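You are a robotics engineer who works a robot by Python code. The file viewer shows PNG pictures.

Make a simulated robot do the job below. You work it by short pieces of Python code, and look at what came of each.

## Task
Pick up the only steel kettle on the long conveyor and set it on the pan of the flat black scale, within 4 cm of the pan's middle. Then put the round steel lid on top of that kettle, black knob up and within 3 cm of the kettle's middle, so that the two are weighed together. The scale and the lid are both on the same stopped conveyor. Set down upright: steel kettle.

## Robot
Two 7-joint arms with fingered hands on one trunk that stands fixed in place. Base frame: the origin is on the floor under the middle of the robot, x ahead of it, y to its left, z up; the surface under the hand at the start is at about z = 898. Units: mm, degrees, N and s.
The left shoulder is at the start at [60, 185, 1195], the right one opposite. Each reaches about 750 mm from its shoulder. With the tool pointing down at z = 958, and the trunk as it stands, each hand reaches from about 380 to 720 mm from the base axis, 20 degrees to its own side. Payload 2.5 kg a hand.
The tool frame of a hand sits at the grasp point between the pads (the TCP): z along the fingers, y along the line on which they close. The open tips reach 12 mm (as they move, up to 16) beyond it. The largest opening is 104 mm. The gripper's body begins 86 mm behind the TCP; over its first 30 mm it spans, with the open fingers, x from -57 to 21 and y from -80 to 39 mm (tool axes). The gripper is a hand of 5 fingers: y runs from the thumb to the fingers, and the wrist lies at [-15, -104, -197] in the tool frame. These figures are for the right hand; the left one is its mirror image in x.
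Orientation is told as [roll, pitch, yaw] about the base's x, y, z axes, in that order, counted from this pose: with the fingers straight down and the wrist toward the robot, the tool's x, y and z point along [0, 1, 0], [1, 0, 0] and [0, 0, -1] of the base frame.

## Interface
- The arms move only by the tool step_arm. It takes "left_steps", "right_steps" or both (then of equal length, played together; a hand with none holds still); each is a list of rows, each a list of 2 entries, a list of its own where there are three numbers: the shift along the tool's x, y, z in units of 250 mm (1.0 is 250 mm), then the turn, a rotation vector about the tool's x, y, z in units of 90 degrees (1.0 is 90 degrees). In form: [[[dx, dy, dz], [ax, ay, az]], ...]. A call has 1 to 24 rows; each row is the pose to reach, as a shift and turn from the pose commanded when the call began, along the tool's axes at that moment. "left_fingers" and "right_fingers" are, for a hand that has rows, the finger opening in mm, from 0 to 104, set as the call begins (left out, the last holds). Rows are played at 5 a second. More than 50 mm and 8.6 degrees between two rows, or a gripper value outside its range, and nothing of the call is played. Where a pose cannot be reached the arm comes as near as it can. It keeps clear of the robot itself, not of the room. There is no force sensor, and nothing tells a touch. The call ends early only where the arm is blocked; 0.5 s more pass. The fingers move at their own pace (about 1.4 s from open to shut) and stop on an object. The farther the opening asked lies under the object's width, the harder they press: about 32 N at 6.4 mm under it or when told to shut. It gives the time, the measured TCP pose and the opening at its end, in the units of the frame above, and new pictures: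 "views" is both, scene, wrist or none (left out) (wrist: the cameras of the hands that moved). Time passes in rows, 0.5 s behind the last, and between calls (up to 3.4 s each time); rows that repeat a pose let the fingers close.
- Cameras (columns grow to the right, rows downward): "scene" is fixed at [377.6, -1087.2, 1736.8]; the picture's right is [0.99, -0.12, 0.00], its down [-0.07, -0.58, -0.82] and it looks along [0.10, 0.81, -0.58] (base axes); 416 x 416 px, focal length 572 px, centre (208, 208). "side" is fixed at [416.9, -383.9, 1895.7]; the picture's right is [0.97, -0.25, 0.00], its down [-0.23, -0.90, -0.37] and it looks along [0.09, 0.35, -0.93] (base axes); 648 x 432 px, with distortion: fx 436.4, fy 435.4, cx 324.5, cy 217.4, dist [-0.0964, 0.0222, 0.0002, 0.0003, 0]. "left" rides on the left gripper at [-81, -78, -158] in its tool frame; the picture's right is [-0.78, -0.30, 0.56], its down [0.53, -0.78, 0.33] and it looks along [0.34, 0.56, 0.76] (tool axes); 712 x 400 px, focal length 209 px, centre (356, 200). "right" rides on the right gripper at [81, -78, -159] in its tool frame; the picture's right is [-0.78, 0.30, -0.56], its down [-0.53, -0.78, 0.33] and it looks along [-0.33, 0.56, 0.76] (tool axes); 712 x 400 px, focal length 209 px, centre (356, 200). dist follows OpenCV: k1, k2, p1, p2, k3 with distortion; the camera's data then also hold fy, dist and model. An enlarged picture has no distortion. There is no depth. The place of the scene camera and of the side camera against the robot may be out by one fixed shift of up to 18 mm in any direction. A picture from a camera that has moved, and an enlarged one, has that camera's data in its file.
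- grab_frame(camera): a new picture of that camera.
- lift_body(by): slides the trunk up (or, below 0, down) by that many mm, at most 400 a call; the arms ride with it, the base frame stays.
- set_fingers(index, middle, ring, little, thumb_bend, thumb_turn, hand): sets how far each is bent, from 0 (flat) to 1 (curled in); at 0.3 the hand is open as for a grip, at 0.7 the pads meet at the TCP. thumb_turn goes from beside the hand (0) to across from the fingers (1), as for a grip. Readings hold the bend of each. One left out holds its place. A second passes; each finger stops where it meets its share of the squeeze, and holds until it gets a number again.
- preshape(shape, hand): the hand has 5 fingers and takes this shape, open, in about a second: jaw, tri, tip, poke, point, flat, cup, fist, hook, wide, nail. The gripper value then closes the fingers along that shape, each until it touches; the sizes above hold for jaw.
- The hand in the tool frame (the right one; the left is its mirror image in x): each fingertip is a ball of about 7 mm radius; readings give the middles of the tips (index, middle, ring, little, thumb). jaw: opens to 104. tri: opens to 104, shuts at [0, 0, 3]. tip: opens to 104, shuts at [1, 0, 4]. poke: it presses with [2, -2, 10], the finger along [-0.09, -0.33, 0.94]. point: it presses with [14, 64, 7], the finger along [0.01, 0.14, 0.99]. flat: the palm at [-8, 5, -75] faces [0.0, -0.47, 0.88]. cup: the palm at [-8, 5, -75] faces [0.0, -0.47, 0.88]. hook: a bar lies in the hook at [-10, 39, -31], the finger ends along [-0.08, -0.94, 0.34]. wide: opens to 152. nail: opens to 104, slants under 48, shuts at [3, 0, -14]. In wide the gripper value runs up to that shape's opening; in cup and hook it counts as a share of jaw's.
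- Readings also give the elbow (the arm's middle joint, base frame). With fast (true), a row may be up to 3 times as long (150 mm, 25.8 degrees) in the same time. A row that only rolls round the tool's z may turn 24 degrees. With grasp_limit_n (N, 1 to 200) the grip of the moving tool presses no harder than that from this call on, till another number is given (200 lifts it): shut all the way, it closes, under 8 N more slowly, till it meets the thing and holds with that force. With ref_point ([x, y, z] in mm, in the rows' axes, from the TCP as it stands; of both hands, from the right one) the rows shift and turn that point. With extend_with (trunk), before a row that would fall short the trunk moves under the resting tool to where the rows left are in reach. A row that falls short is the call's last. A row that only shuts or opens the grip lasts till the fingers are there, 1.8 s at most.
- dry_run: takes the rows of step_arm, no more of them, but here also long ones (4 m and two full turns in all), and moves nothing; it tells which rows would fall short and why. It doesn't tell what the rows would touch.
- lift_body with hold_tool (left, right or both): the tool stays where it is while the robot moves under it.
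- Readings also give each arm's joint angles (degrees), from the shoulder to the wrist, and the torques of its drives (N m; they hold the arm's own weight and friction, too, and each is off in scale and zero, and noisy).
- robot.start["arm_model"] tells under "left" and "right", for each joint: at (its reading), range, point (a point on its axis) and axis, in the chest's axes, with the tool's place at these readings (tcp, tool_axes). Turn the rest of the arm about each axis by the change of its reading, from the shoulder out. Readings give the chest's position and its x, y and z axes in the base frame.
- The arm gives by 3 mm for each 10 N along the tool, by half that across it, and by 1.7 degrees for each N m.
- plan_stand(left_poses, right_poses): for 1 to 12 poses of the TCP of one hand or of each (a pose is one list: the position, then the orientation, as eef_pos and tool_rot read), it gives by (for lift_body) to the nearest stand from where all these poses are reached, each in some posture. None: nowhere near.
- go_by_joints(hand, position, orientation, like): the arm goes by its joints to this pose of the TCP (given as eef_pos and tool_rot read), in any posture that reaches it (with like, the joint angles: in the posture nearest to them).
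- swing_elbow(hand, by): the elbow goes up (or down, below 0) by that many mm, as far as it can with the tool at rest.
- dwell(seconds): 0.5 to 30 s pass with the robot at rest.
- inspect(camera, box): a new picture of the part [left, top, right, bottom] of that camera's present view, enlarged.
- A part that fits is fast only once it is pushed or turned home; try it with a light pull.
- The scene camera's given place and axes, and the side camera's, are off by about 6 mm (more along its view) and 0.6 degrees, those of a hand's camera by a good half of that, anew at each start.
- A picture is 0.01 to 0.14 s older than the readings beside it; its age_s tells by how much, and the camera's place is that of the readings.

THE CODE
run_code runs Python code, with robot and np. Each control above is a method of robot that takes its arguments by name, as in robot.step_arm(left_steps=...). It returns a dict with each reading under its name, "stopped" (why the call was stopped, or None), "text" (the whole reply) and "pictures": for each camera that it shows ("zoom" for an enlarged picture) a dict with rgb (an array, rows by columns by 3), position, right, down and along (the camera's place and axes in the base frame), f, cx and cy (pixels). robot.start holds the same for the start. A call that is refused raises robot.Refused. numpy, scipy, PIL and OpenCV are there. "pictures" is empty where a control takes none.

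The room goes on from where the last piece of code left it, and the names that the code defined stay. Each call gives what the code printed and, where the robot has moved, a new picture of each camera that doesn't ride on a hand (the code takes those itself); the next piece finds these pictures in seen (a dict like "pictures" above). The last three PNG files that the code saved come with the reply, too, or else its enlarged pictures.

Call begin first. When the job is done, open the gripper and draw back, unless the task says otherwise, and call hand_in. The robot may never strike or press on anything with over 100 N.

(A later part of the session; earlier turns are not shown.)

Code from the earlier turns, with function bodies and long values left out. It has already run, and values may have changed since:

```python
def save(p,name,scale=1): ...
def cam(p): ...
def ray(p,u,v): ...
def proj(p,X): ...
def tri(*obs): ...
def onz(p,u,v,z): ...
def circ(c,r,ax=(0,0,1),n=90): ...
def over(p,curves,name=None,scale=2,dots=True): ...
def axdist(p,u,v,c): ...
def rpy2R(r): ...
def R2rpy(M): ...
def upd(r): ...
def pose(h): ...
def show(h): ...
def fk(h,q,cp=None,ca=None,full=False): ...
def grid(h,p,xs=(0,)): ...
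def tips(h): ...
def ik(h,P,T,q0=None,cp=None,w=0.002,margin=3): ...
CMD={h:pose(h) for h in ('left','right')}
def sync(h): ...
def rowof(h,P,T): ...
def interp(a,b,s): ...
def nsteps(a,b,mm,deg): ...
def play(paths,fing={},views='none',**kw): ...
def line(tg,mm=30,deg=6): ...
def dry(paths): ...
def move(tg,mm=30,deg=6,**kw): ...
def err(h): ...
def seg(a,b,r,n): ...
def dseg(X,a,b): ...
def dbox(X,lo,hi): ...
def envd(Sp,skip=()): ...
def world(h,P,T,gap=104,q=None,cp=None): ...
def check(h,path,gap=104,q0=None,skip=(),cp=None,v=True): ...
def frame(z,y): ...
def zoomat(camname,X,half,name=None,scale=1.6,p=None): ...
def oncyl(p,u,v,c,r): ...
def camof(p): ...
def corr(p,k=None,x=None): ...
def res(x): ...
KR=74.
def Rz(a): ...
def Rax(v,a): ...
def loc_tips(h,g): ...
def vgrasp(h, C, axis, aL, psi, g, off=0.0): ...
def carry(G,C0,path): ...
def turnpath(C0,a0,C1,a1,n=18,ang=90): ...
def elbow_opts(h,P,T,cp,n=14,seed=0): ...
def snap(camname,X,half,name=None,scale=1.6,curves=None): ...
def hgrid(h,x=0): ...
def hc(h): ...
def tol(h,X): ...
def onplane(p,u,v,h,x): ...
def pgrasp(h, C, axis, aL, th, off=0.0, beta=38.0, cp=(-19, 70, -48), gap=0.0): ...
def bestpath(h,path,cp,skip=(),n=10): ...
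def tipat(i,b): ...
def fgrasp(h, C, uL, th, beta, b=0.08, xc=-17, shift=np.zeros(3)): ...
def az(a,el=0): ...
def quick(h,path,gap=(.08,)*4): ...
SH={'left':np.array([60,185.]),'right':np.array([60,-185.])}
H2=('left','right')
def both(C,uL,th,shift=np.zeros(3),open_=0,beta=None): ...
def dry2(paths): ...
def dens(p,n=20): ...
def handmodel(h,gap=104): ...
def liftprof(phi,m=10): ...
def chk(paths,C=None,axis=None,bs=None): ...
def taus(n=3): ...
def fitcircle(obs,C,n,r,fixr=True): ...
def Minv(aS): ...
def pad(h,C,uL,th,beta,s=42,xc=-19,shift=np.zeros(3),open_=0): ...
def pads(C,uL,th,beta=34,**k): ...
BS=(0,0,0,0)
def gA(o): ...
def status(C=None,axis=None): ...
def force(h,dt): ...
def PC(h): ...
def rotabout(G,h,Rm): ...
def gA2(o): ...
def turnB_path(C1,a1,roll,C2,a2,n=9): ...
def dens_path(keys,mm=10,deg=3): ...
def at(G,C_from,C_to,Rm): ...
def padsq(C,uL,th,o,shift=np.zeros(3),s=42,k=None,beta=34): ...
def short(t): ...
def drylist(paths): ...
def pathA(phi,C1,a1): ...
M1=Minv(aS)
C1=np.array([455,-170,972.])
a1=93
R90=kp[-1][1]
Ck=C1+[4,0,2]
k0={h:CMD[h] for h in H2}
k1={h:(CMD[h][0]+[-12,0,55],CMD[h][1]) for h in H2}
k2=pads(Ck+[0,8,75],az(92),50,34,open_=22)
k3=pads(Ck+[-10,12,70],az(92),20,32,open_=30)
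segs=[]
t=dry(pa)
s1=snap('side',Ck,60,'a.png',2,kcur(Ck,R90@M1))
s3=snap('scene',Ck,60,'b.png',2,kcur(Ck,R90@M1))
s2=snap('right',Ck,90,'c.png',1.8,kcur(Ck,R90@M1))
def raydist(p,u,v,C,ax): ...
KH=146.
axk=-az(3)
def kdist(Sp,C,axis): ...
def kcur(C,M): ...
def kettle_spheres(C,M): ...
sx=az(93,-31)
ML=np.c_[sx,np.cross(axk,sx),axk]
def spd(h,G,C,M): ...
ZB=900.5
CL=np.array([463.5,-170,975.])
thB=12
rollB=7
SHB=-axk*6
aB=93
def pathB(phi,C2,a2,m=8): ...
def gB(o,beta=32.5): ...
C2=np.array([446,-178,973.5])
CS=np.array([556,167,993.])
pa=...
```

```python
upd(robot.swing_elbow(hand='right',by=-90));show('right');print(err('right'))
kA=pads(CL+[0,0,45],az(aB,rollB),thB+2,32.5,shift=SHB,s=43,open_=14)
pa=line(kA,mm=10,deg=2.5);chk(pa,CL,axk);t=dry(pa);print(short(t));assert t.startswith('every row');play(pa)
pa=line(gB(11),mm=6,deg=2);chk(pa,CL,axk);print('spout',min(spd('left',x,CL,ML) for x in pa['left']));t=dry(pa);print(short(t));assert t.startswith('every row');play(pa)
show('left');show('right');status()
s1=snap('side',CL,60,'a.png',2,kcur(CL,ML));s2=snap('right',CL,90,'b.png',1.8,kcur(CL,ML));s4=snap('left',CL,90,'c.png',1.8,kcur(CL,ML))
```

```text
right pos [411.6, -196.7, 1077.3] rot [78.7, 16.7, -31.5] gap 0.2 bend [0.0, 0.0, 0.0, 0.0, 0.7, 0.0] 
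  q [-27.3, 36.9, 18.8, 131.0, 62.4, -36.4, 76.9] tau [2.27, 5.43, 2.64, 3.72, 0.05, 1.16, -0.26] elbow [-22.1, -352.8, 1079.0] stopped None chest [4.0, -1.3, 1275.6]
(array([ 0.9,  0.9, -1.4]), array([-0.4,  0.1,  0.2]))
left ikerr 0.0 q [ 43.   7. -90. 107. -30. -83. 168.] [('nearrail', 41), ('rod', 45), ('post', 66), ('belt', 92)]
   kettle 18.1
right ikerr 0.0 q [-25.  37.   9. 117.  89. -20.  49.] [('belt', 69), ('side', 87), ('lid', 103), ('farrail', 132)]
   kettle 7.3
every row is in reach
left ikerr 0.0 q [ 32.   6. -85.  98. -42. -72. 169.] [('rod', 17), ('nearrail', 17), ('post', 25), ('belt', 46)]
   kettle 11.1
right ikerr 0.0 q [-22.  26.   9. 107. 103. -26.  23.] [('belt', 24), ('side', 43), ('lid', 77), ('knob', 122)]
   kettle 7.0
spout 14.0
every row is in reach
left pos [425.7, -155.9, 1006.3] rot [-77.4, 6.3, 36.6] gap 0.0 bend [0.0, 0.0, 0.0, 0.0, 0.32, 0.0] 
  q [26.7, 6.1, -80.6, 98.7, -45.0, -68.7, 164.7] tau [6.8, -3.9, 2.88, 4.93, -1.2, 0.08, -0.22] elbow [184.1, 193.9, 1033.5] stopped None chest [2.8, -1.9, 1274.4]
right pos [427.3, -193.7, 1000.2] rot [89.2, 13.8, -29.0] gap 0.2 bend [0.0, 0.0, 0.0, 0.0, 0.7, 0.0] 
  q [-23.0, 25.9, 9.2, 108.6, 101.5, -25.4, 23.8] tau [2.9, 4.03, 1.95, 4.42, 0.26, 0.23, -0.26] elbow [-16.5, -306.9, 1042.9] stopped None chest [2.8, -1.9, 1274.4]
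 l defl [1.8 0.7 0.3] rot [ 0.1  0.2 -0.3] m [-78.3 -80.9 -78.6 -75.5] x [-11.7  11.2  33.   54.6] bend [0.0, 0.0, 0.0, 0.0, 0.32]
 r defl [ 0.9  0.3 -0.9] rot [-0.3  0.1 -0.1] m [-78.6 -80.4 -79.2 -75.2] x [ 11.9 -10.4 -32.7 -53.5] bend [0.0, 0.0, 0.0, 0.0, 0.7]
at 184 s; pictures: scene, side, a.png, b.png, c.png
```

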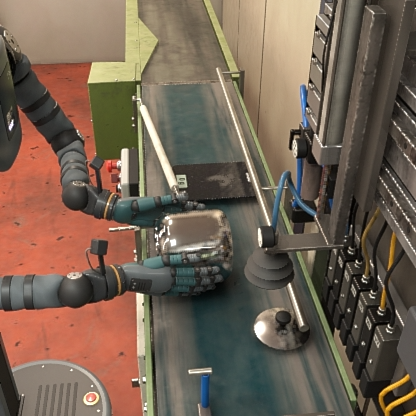

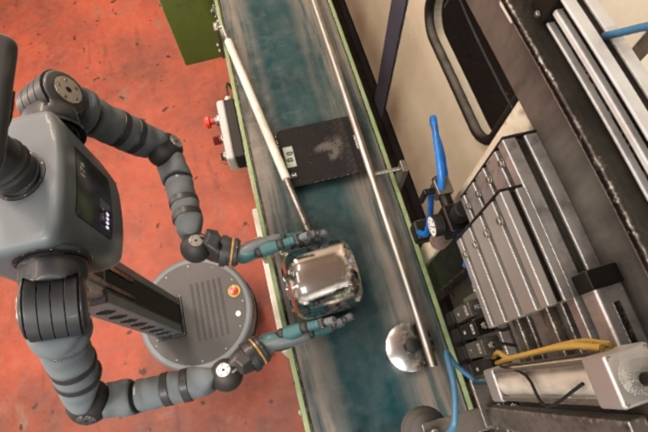

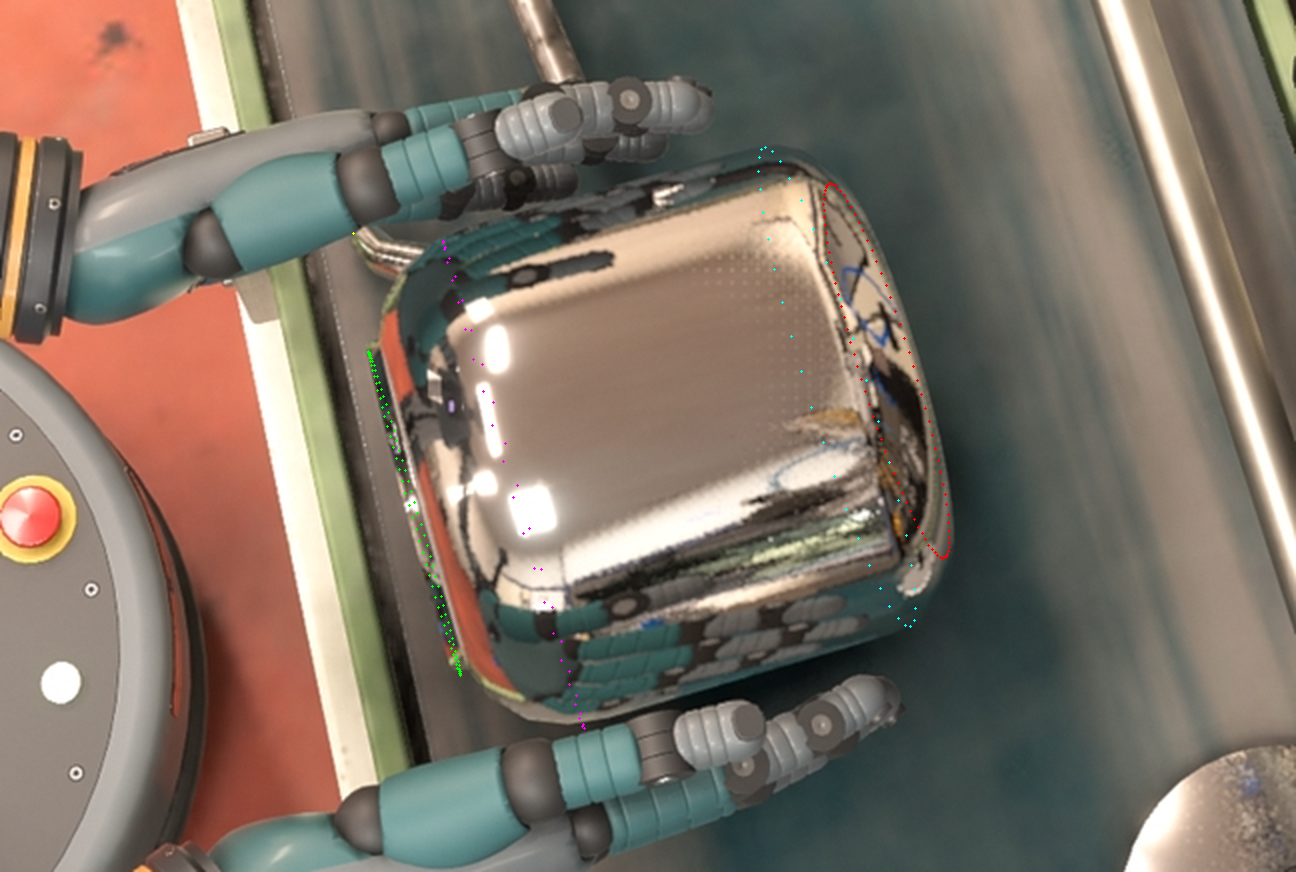

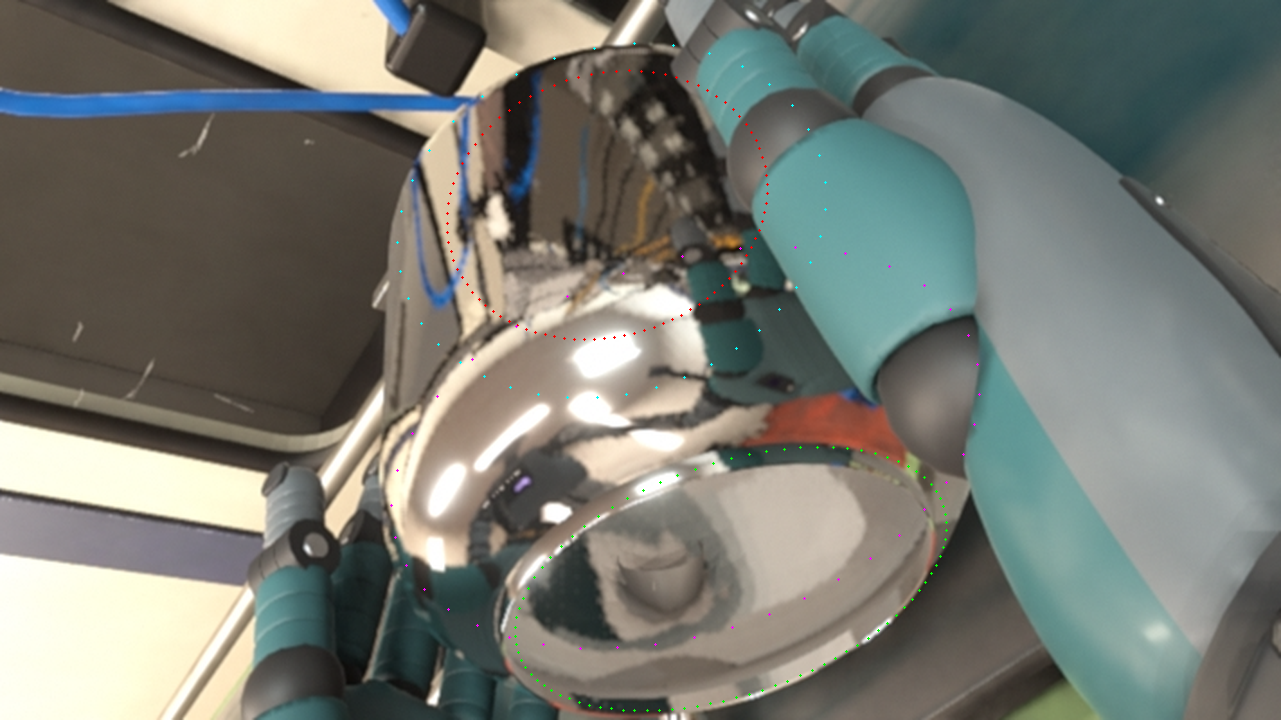

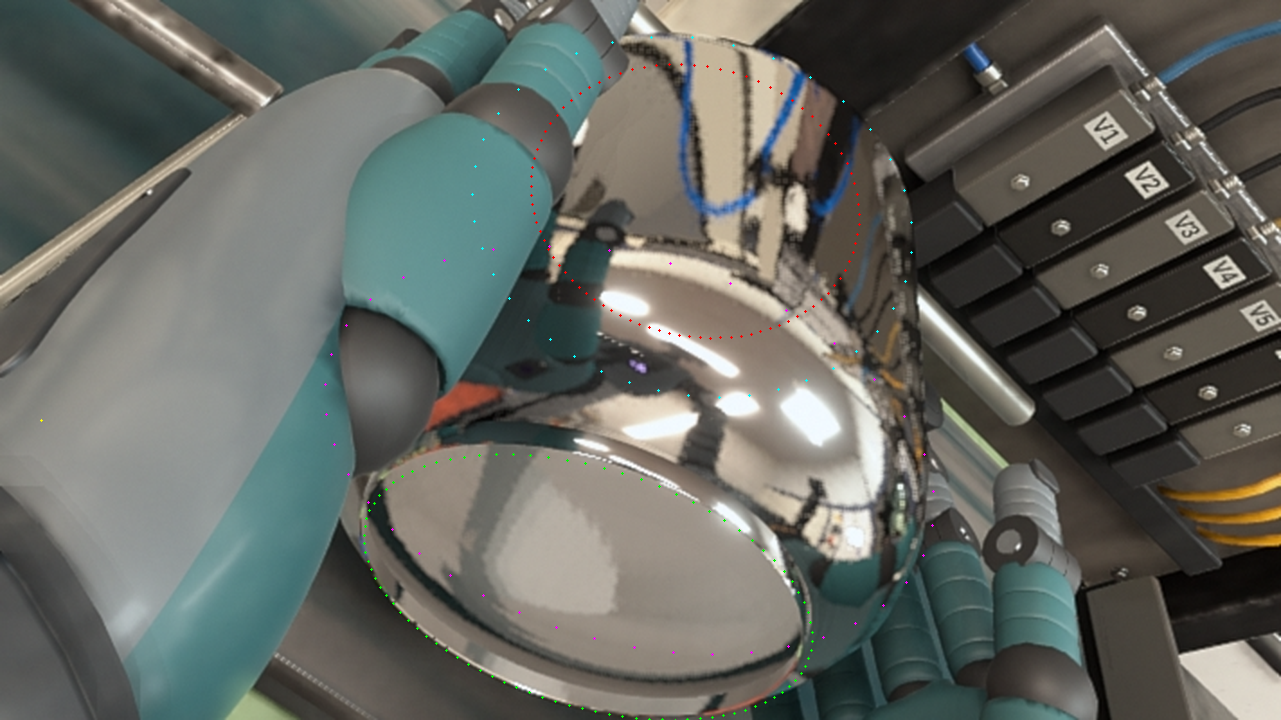

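```python
move(gB(7),mm=2);t0_=taus()
for o in (0,-10,-22):
    move(gB(o),mm=2,deg=.5);t=taus(2);print(o,[force(h,t[h]-t0_[h]) for h in H2]);status()
GB=gB(-22)
s1=snap('side',CL,60,'a.png',1.6,kcur(CL,ML))
move(at(GB,CL,CL+[0,-1,10],np.eye(3)),mm=2);t=taus(4);print('lift',[force(h,t[h]-t0_[h]) for h in H2]);status()
Ck=CL+[0,-1,8]
s3=snap('scene',Ck,60,'b.png',2,kcur(Ck,ML));s2=snap('right',Ck,90,'c.png',1.6,kcur(Ck,ML))
```

```text
0 [array([ 0.2, -0.1,  0.1]), array([-0.2,  0.1,  0.2])]
 l defl [ 1.5 -0.7 -0.7] rot [ 0.1  0.2 -0.3] m [-78.3 -80.9 -78.6 -75.5] x [-11.7  11.2  33.   54.6] bend [0.0, 0.0, 0.0, 0.0, 0.32]
 r defl [0.7 0.3 0.2] rot [-0.4  0.1 -0.1] m [-78.6 -80.4 -79.2 -75.2] x [ 11.9 -10.4 -32.7 -53.5] bend [0.0, 0.0, 0.0, 0.0, 0.7]
-10 [array([-2.5, -7.3,  0. ]), array([-3.9,  5.9,  2.4])]
 l defl [0.7 3.3 0.3] rot [ 0.8 -0.2  0.8] m [-80.1 -81.4 -80.9 -75.2] x [-11.4  11.1  32.8  54.4] bend [0.0, 0.0, 0.0, 0.0, 0.32]
 r defl [-0.1 -6.8 -0.7] rot [-1.   0.1 -0.9] m [-77.9 -81.4 -79.8 -72.6] x [ 12.2 -11.1 -32.4 -55.6] bend [0.0, 0.0, 0.0, 0.03, 0.7]
-22 [array([ -0.6, -20.5,  -1.9]), array([-6.4, 18.3,  5.1])]
 l defl [ 0.7 14.5 -0.8] rot [ 1.8 -0.4  2.6] m [-79.4 -81.9 -80.6 -75.2] x [-11.9  11.2  33.   54.4] bend [0.0, 0.0, 0.0, 0.0, 0.32]
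 r defl [ -1.5 -17.4  -2.1] rot [-2.  -0.  -2.8] m [-77.9 -81.9 -80.6 -72.8] x [ 12.4 -10.7 -32.8 -54.7] bend [0.01, 0.0, 0.0, 0.03, 0.7]
lift [array([  0.9, -23.2,  -0.2]), array([-6. , 19.8,  6.2])]
 l defl [ 0.2 14.6 -1.7] rot [ 1.6 -0.   2.8] m [-79.7 -81.7 -78.9 -75.2] x [-12.4  11.6  31.7  54.4] bend [0.0, 0.0, 0.0, 0.0, 0.32]
 r defl [ -0.5 -17.2  -0.8] rot [-2.   0.1 -3.1] m [-78.9 -80.2 -79.1 -74.7] x [ 12.5 -10.9 -33.2 -54.6] bend [0.0, 0.0, 0.0, 0.01, 0.7]
at 197 s; pictures: scene, side, a.png, b.png, c.png
```

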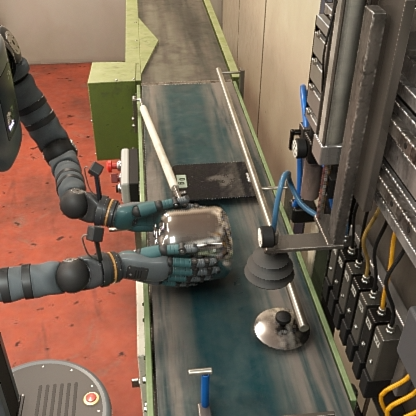

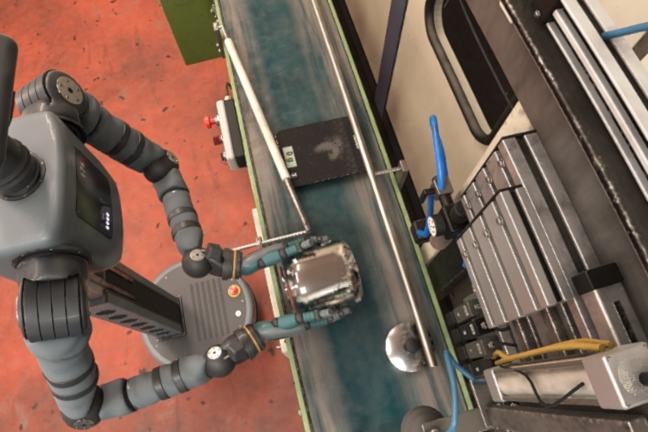

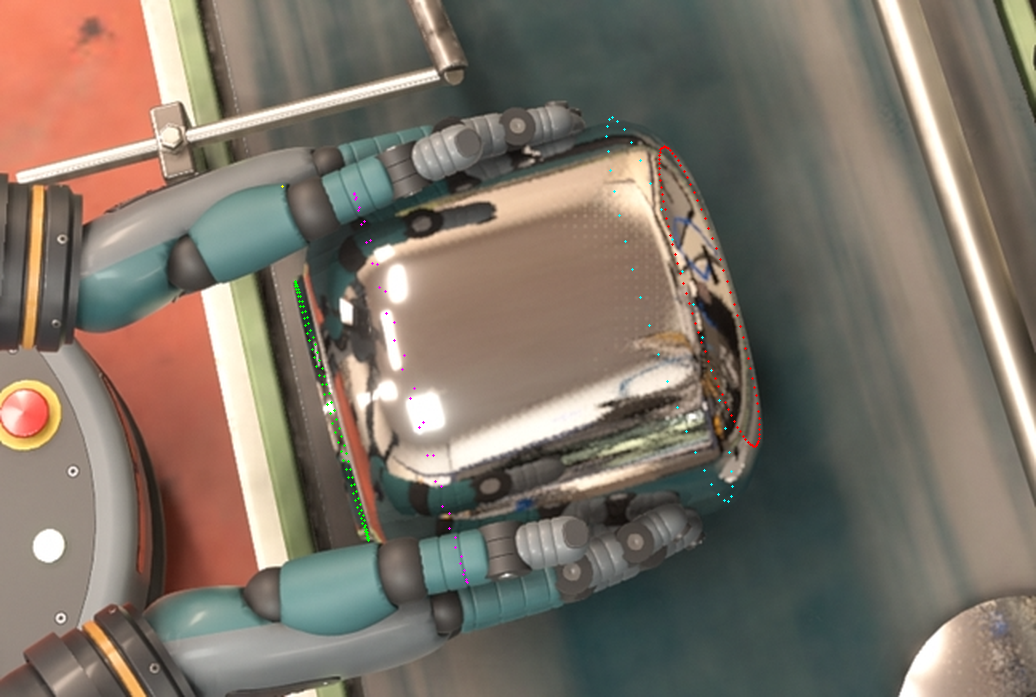

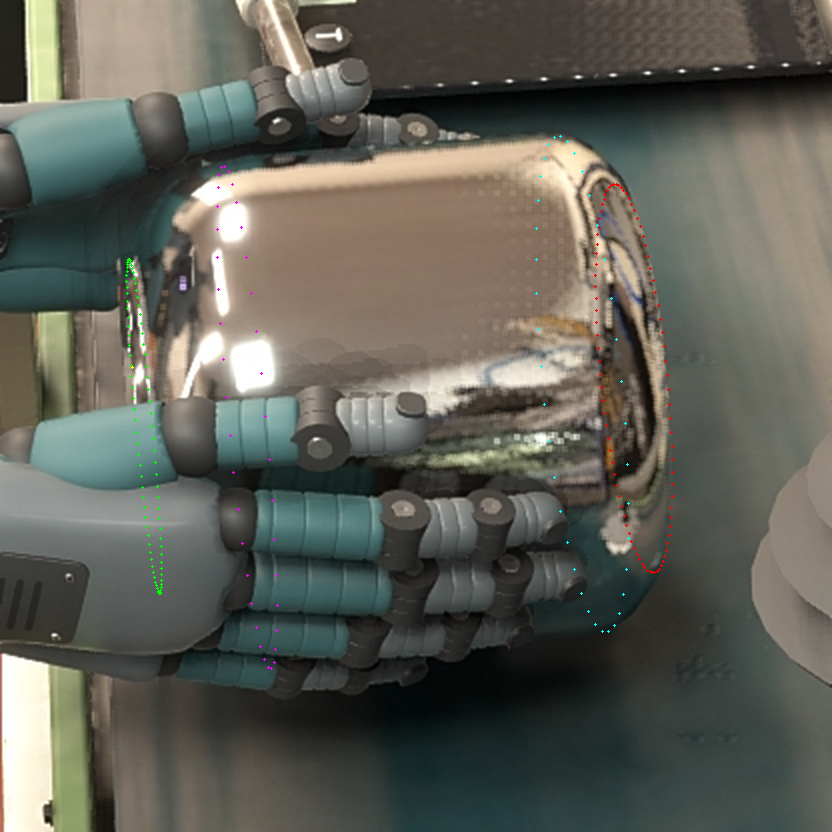

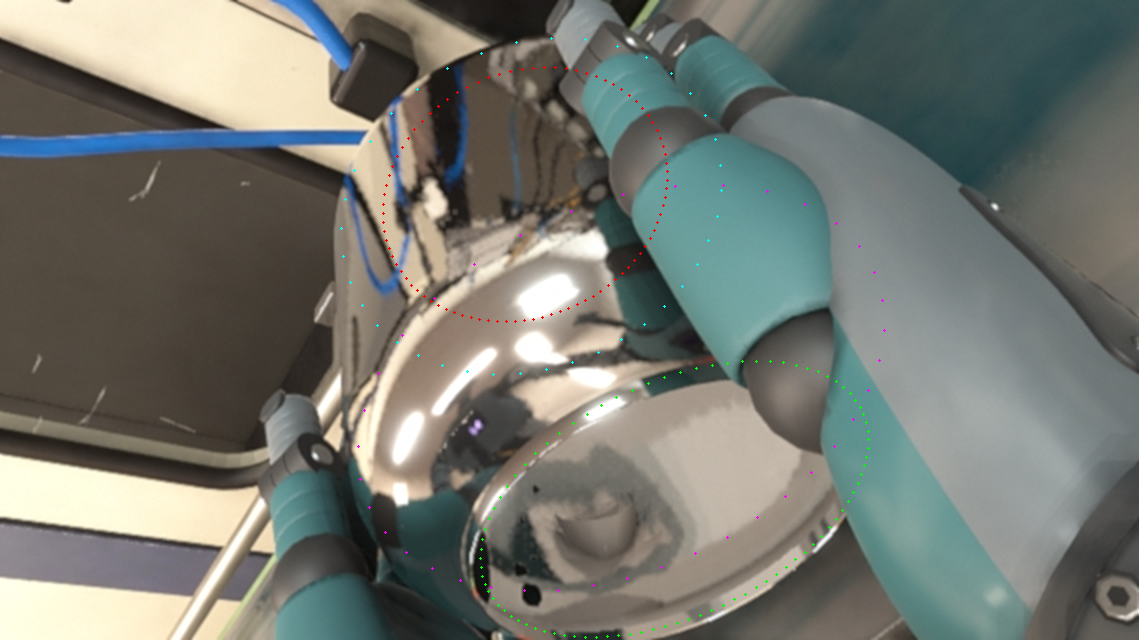

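```python
GB=gB(-25);C2=np.array([446,-178,973.5]);a2=110
move(at(GB,CL,CL+[0,-3,10],np.eye(3)),mm=1.5)
kp=[pathB(a,C2,a2,m=10) for a in np.arange(2,36.1,2)]
kp=[(C+[0,-3*(1-i/len(kp)),0],Rm) for i,(C,Rm) in enumerate(kp)]
pa={h:carry(GB[h],CL,kp) for h in H2};t=dry(pa);print(short(t));assert t.startswith('every row')
play(pa);status();show('left');show('right')
Ck,Rk=kp[-1];Ck=Ck-[0,0,1]
s1=snap('side',Ck,70,'a.png',1.8,kcur(Ck,Rk@ML));s3=snap('scene',Ck,70,'b.png',2,kcur(Ck,Rk@ML));s2=snap('right',Ck,90,'c.png',1.6,kcur(Ck,Rk@ML))
```

```text
every row is in reach
 l defl [ 1.  16.1  0.6] rot [3.4 0.6 2. ] m [-79.3 -80.4 -78.9 -75.2] x [-11.9  11.1  33.2  54.4] bend [0.0, 0.0, 0.01, 0.0, 0.32]
 r defl [  2.6 -19.8   0.6] rot [-3.8 -0.1 -2.2] m [-78.9 -82.1 -79.6 -75.7] x [ 12.5 -10.6 -33.  -55.6] bend [0.0, 0.0, 0.0, 0.0, 0.7]
left pos [450.1, -185.5, 1049.9] rot [-53.9, 34.7, 55.7] gap 0.0 bend [0.0, 0.0, 0.01, 0.0, 0.32, 0.0] 
  q [55.4, -6.0, -76.2, 95.4, 13.5, -94.1, 172.1] tau [9.76, -15.14, 4.28, 7.92, 0.0, 6.44, -0.06] elbow [281.1, 138.6, 1128.2] stopped None chest [4.5, -3.2, 1275.3]
right pos [448.3, -182.1, 1052.4] rot [60.7, 40.3, -41.5] gap 95.9 bend [0.0, 0.0, 0.0, 0.0, 0.7, 0.0] 
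  q [1.4, 41.0, 4.9, 123.4, 56.6, -72.9, 103.1] tau [5.79, -2.92, -3.33, 11.64, 5.29, 2.85, 0.06] elbow [86.8, -362.8, 1072.6] stopped None chest [4.5, -3.2, 1275.3]
at 203 s; pictures: scene, side, a.png, b.png, c.png
```

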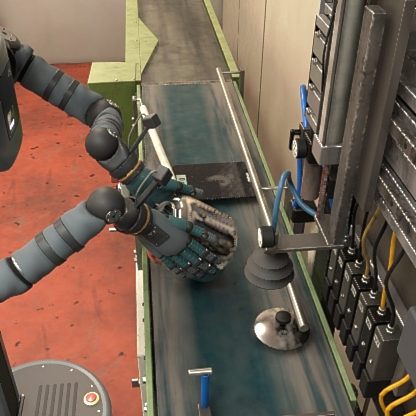

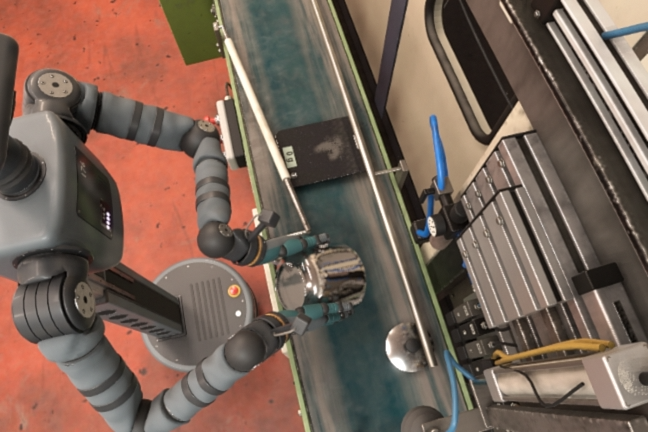

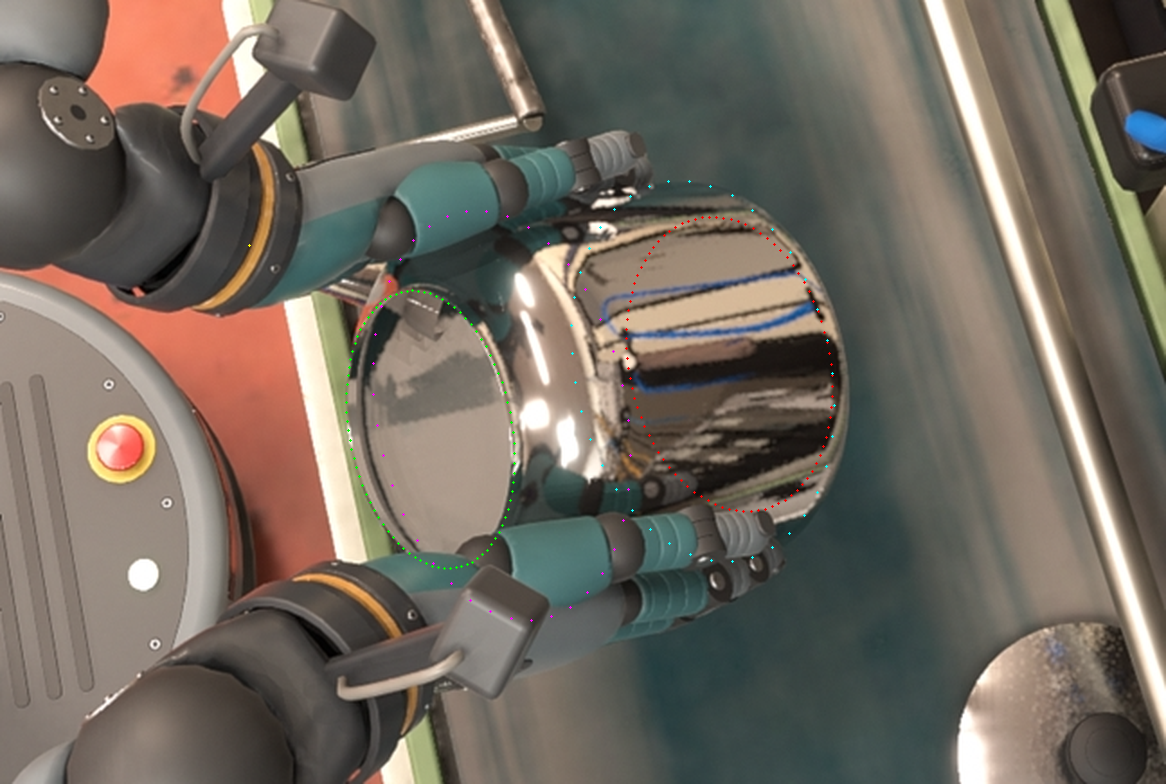

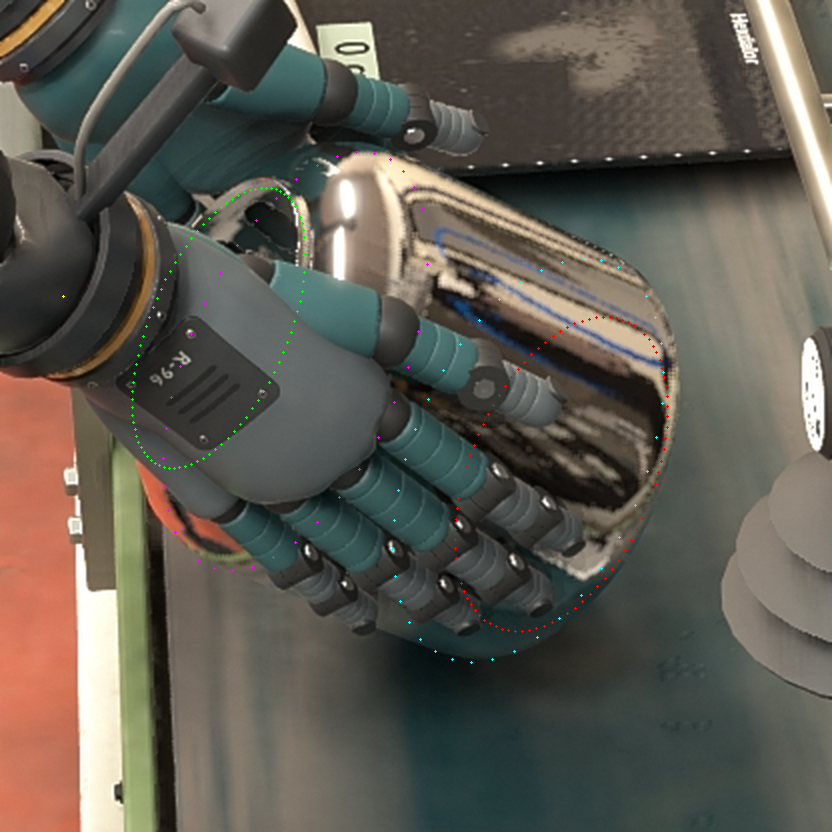

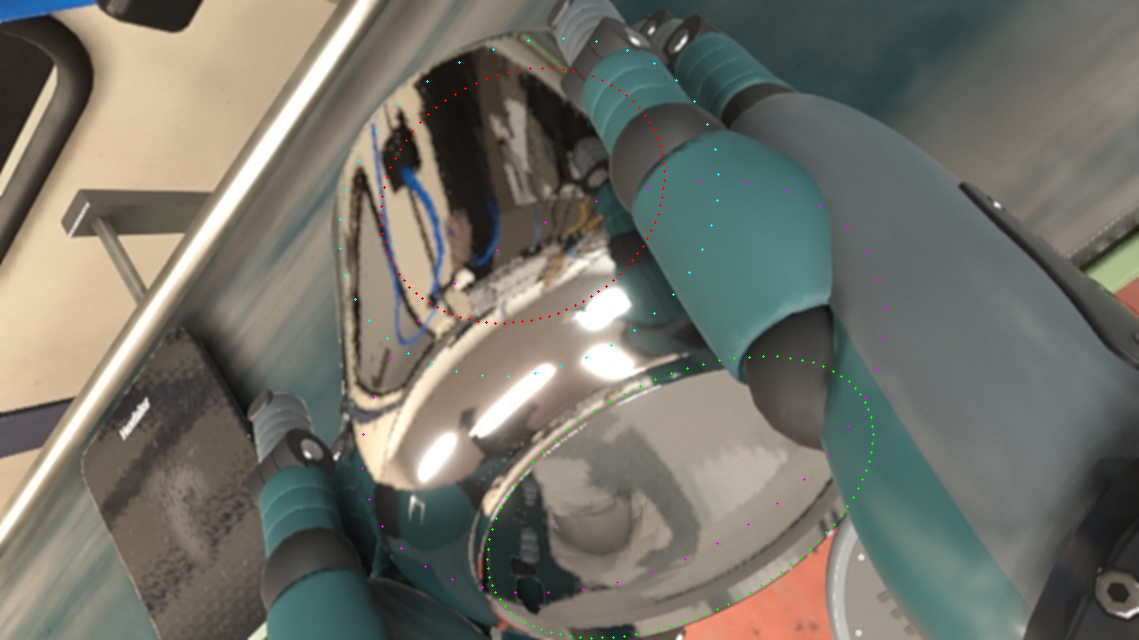

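```python
def pathB2(phi,C2,a2,m=10):
    C,_=pathB(phi,C2,110,m);sy=np.clip((phi-15)/70,0,1);y36=17*21/70;yaw=y36+(a2-aB-y36)*np.clip((phi-36)/54,0,1)
    return C,Rz(yaw)@Rax(az(aB),phi)@Rax(az(aB-90),-rollB*sy)
ok={}
for a2 in (104,107,110,113):
    kp=[pathB2(a,C2,a2) for a in np.arange(38.5,90.1,2.575)]+[(C2,pathB2(90,C2,a2)[1])]
    ok[a2]=drylist({h:carry(GB[h],CL,kp) for h in H2});print(a2,ok[a2])
good=[a for a in ok if ok[a].startswith('every')];a2=max(good)-3;print('use',a2);assert a2 in good
kp=[pathB2(a,C2,a2) for a in np.arange(38,66.1,2)]
play({h:carry(GB[h],CL,kp) for h in H2});status();show('left');show('right')
Ck,Rk=kp[-1];Ck=Ck-[0,0,1]
s3=snap('scene',Ck,70,'b.png',2,kcur(Ck,Rk@ML));s2=snap('right',Ck,90,'c.png',1.6,kcur(Ck,Rk@ML))
```

```text
104 every row is in reach
107 every row is in reach
110 every row is in reach
113 every row is in reach
use 110
 l defl [-0.3 18.1 -0.3] rot [ 3.7  1.  -0.4] m [-79.3 -80.4 -79.1 -75.2] x [-11.9  11.1  32.9  54.4] bend [0.0, 0.0, 0.0, 0.0, 0.32]
 r defl [  3.9 -19.    2.9] rot [-4.1 -0.6 -0.6] m [-78.9 -82.1 -79.6 -74.4] x [ 12.5 -10.6 -33.  -55.8] bend [0.0, 0.0, 0.0, 0.0, 0.7]
left pos [467.5, -176.7, 1044.5] rot [-19.5, 51.6, 88.4] gap 0.0 bend [0.0, 0.0, 0.0, 0.0, 0.32, 0.0] 
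  q [60.9, -8.4, -61.3, 79.1, 41.8, -95.0, 171.8] tau [11.23, -12.36, 5.85, 7.13, 0.48, 6.36, 0.17] elbow [294.0, 127.5, 1155.1] stopped None chest [7.1, -3.6, 1274.4]
right pos [464.5, -175.2, 1047.9] rot [19.8, 52.9, -63.5] gap 95.9 bend [0.0, 0.0, 0.0, 0.0, 0.7, 0.0] 
  q [39.7, 40.9, -20.3, 97.4, 67.8, -103.7, 106.5] tau [8.28, -9.89, 1.22, 7.82, 5.59, 2.38, 0.22] elbow [208.1, -355.5, 1125.0] stopped None chest [7.1, -3.6, 1274.4]
at 206 s; pictures: scene, side, b.png, c.png
```

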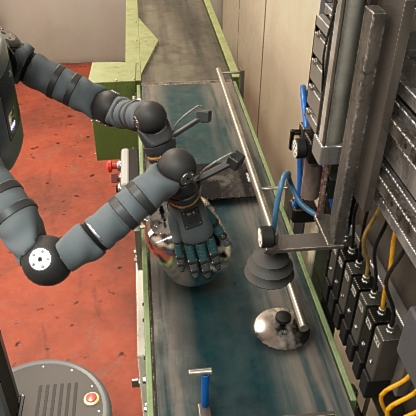

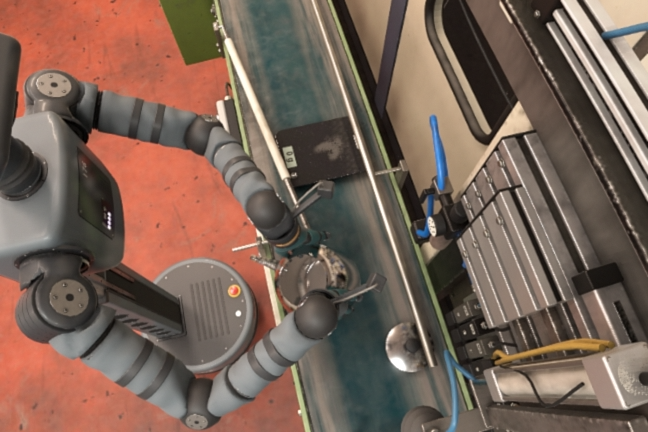

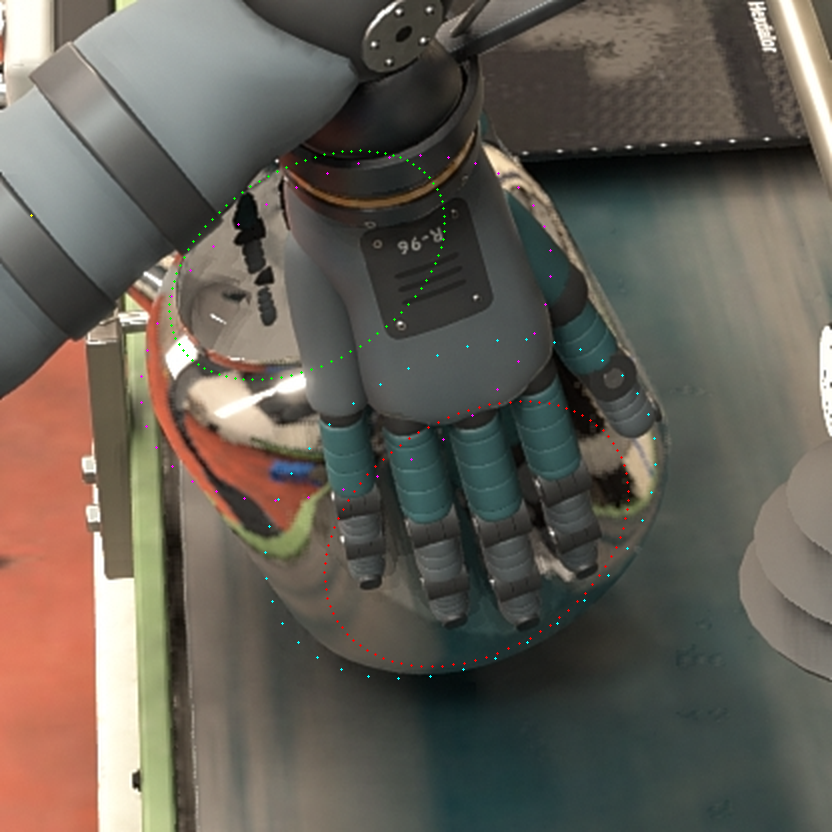

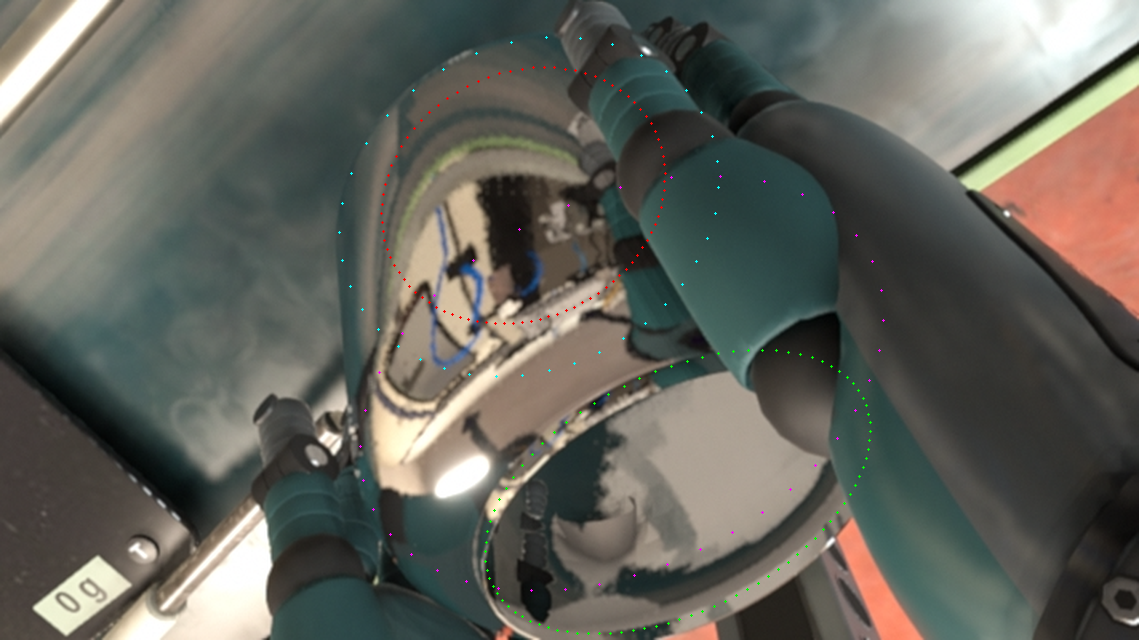

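```python
C2=np.array([444,-178,973.5])
kp=[pathB2(a,C2,a2) for a in np.arange(68,89.1,1.5)];RB=kp[-1][1]
pa={h:carry(GB[h],CL,kp) for h in H2};t=dry(pa);print(short(t));assert t.startswith('every row')
play(pa);tb=taus(3);status();show('left');show('right');print(kp[-1][0])
for z in (6,3,1,-1):
    move(at(GB,CL,C2+[0,0,z],RB),mm=1);t=taus(2);F=[force(h,t[h]-tb[h]) for h in H2];print(z,F)
    if F[0][2]+F[1][2]<-4:break
status();zB=z
Ck=C2+[2,0,0];MU=pathB2(90,C2,a2)[1]@ML
s1=snap('side',Ck,70,'a.png',1.8,kcur(Ck,MU));s3=snap('scene',Ck,70,'b.png',2,kcur(Ck,MU))
```

```text
every row is in reach
 l defl [-1.5 16.8  0.3] rot [ 3.4  1.1 -1.8] m [-79.2 -80.5 -78.6 -74.8] x [-12.   10.5  33.7  55. ] bend [0.0, 0.0, 0.0, 0.02, 0.32]
 r defl [  5.4 -17.7   2.7] rot [-3.5 -1.   0.7] m [-78.9 -82.5 -79.3 -84.7] x [ 12.5 -10.4 -32.2 -55.6] bend [0.0, 0.0, 0.0, 0.0, 0.7]
left pos [476.3, -170.1, 1019.2] rot [17.7, 52.1, 125.1] gap 95.9 bend [0.0, 0.0, 0.0, 0.02, 0.32, 0.0] 
  q [66.9, -7.1, -62.5, 59.9, 67.6, -87.5, 170.9] tau [14.41, -11.22, 8.17, 6.05, 1.23, 6.42, 0.36] elbow [308.4, 134.7, 1178.3] stopped None chest [5.8, -2.2, 1274.1]
right pos [471.9, -167.4, 1021.3] rot [-18.1, 51.9, -87.3] gap 95.9 bend [0.0, 0.0, 0.0, 0.0, 0.7, 0.0] 
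  q [65.8, 34.9, -54.4, 65.0, 80.6, -108.3, 100.3] tau [9.11, -12.79, 4.41, 6.51, 5.45, 0.81, 0.34] elbow [277.0, -322.9, 1189.9] stopped None chest [5.8, -2.2, 1274.1]
[ 444.21666667 -178.          984.5035582 ]
6 [array([ 1.8, -0.1, -1. ]), array([-0.9,  0.3,  1.2])]
3 [array([ 3.2,  0.6, -1. ]), array([-2.1,  0. ,  1.7])]
1 [array([ 1.9, -0.5,  0.3]), array([-0.2,  1. ,  0.1])]
-1 [array([2.4, 0.7, 0.2]), array([-1.2, -0.5,  0.6])]
 l defl [-1.1 17.7 -0.2] rot [ 3.6  1.1 -1.8] m [-78.6 -80.5 -79.4 -74.8] x [-12.1  11.6  32.9  55.6] bend [0.0, 0.0, 0.0, 0.0, 0.32]
 r defl [  5.2 -18.3   2.5] rot [-3.8 -0.8  0.5] m [-79.5 -81.5 -79.1 -75.9] x [ 11.7 -11.3 -33.  -54.9] bend [0.0, 0.0, 0.0, 0.0, 0.7]
at 220 s; pictures: scene, side, a.png, b.png
```

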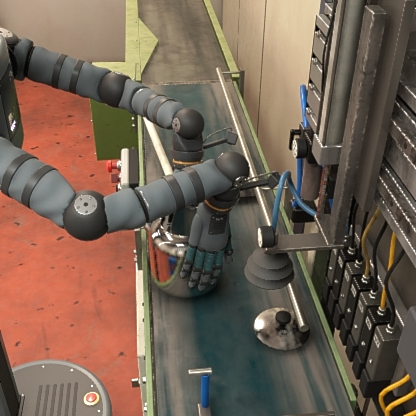

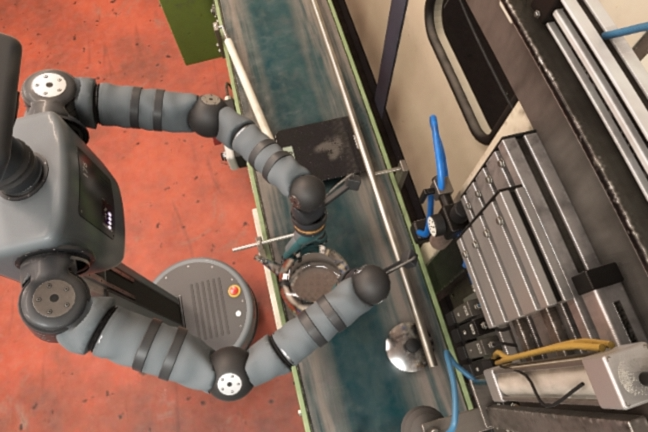

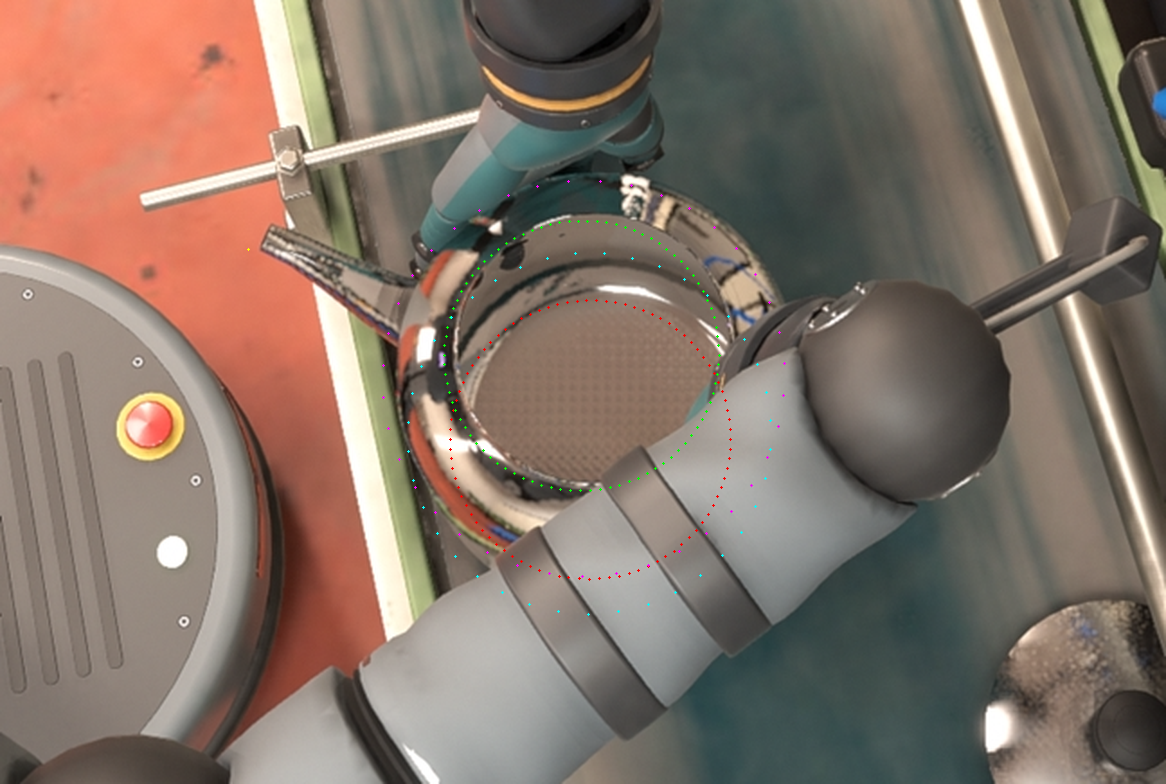

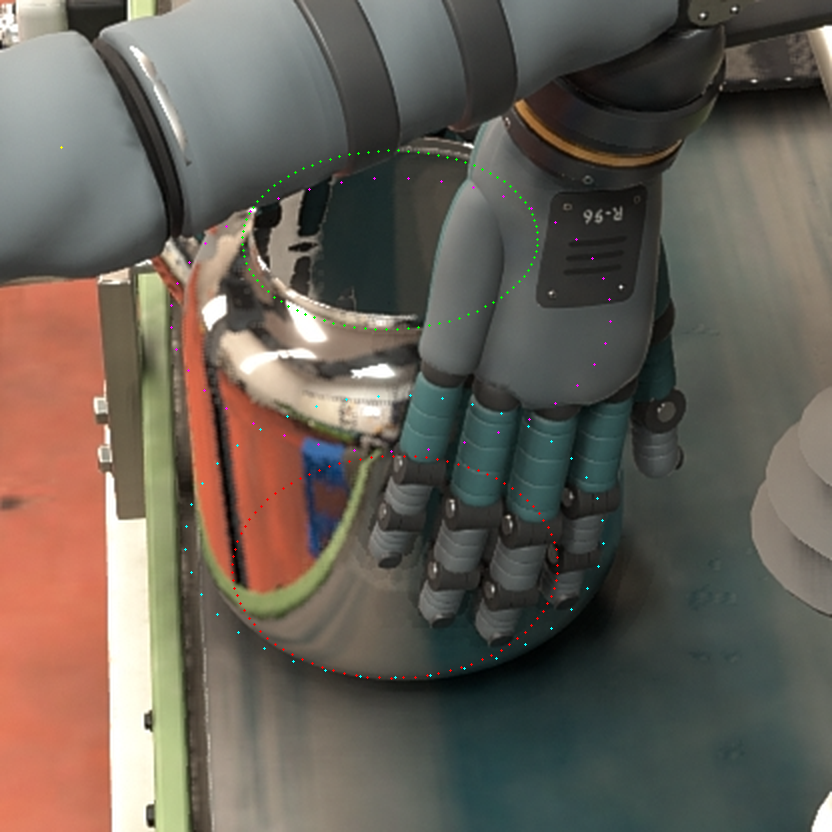

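```python
for z in (-3,-5,-7,-9):
    move(at(GB,CL,C2+[0,0,z],RB),mm=1);t=taus(2);F=[force(h,t[h]-tb[h]) for h in H2];print(z,F);status()
    if F[0][2]+F[1][2]<-4:break
zB=z;touched=F[0][2]+F[1][2]<-4
if touched:
    Cr=C2+[1,0,z+1]
    move(at(gB(-1),CL,Cr,RB),mm=2,deg=.5);status()
    move(at(gB(10),CL,Cr,RB),mm=1.5);status()
Ck=C2+[2,1,-2]
s1=snap('side',Ck,70,'a.png',1.8,kcur(Ck,MU));s3=snap('scene',Ck,70,'b.png',2,kcur(Ck,MU))
```

```text
-3 [array([ 1.7,  0.4, -3. ]), array([-1.9, -0.4, -1.3])]
 l defl [-0.7 17.4  0.6] rot [ 3.7  1.4 -1.9] m [-78.9 -79.8 -78.4 -75.1] x [-12.3  10.7  33.2  55.2] bend [0.01, 0.0, 0.0, 0.0, 0.32]
 r defl [  6.8 -17.4   2.7] rot [-4.  -0.9  0.7] m [-77.7 -80.3 -79.1 -75.6] x [ 12.1 -10.8 -33.  -55.1] bend [0.0, 0.0, 0.0, 0.0, 0.7]
 l defl [ 0.1  1.9 -0.4] rot [ 0.7  0.2 -0.6] m [-78.9 -76.  -72.4 -75.1] x [-12.3  11.2  32.5  55.2] bend [0.01, 0.02, 0.05, 0.0, 0.32]
 r defl [ 1.9 -2.3 -0.2] rot [-1.3 -0.3 -0. ] m [-75.3 -72.8 -78.5 -75.5] x [ 10.9 -11.  -33.6 -55.1] bend [0.01, 0.04, 0.0, 0.0, 0.7]
 l defl [ 2.4 -0.2  0.4] rot [-0.  -0.  -0.2] m [-78.9 -81.  -79.4 -75.1] x [-12.3  11.   32.1  55.2] bend [0.01, 0.01, 0.0, 0.0, 0.32]
 r defl [ 2.2  0.4 -0.5] rot [-0.5 -0.1 -0.1] m [-75.3 -80.3 -78.5 -75.5] x [ 10.9 -10.5 -33.6 -55.1] bend [0.0, 0.0, 0.0, 0.0, 0.7]
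at 227 s; pictures: scene, side, a.png, b.png
```

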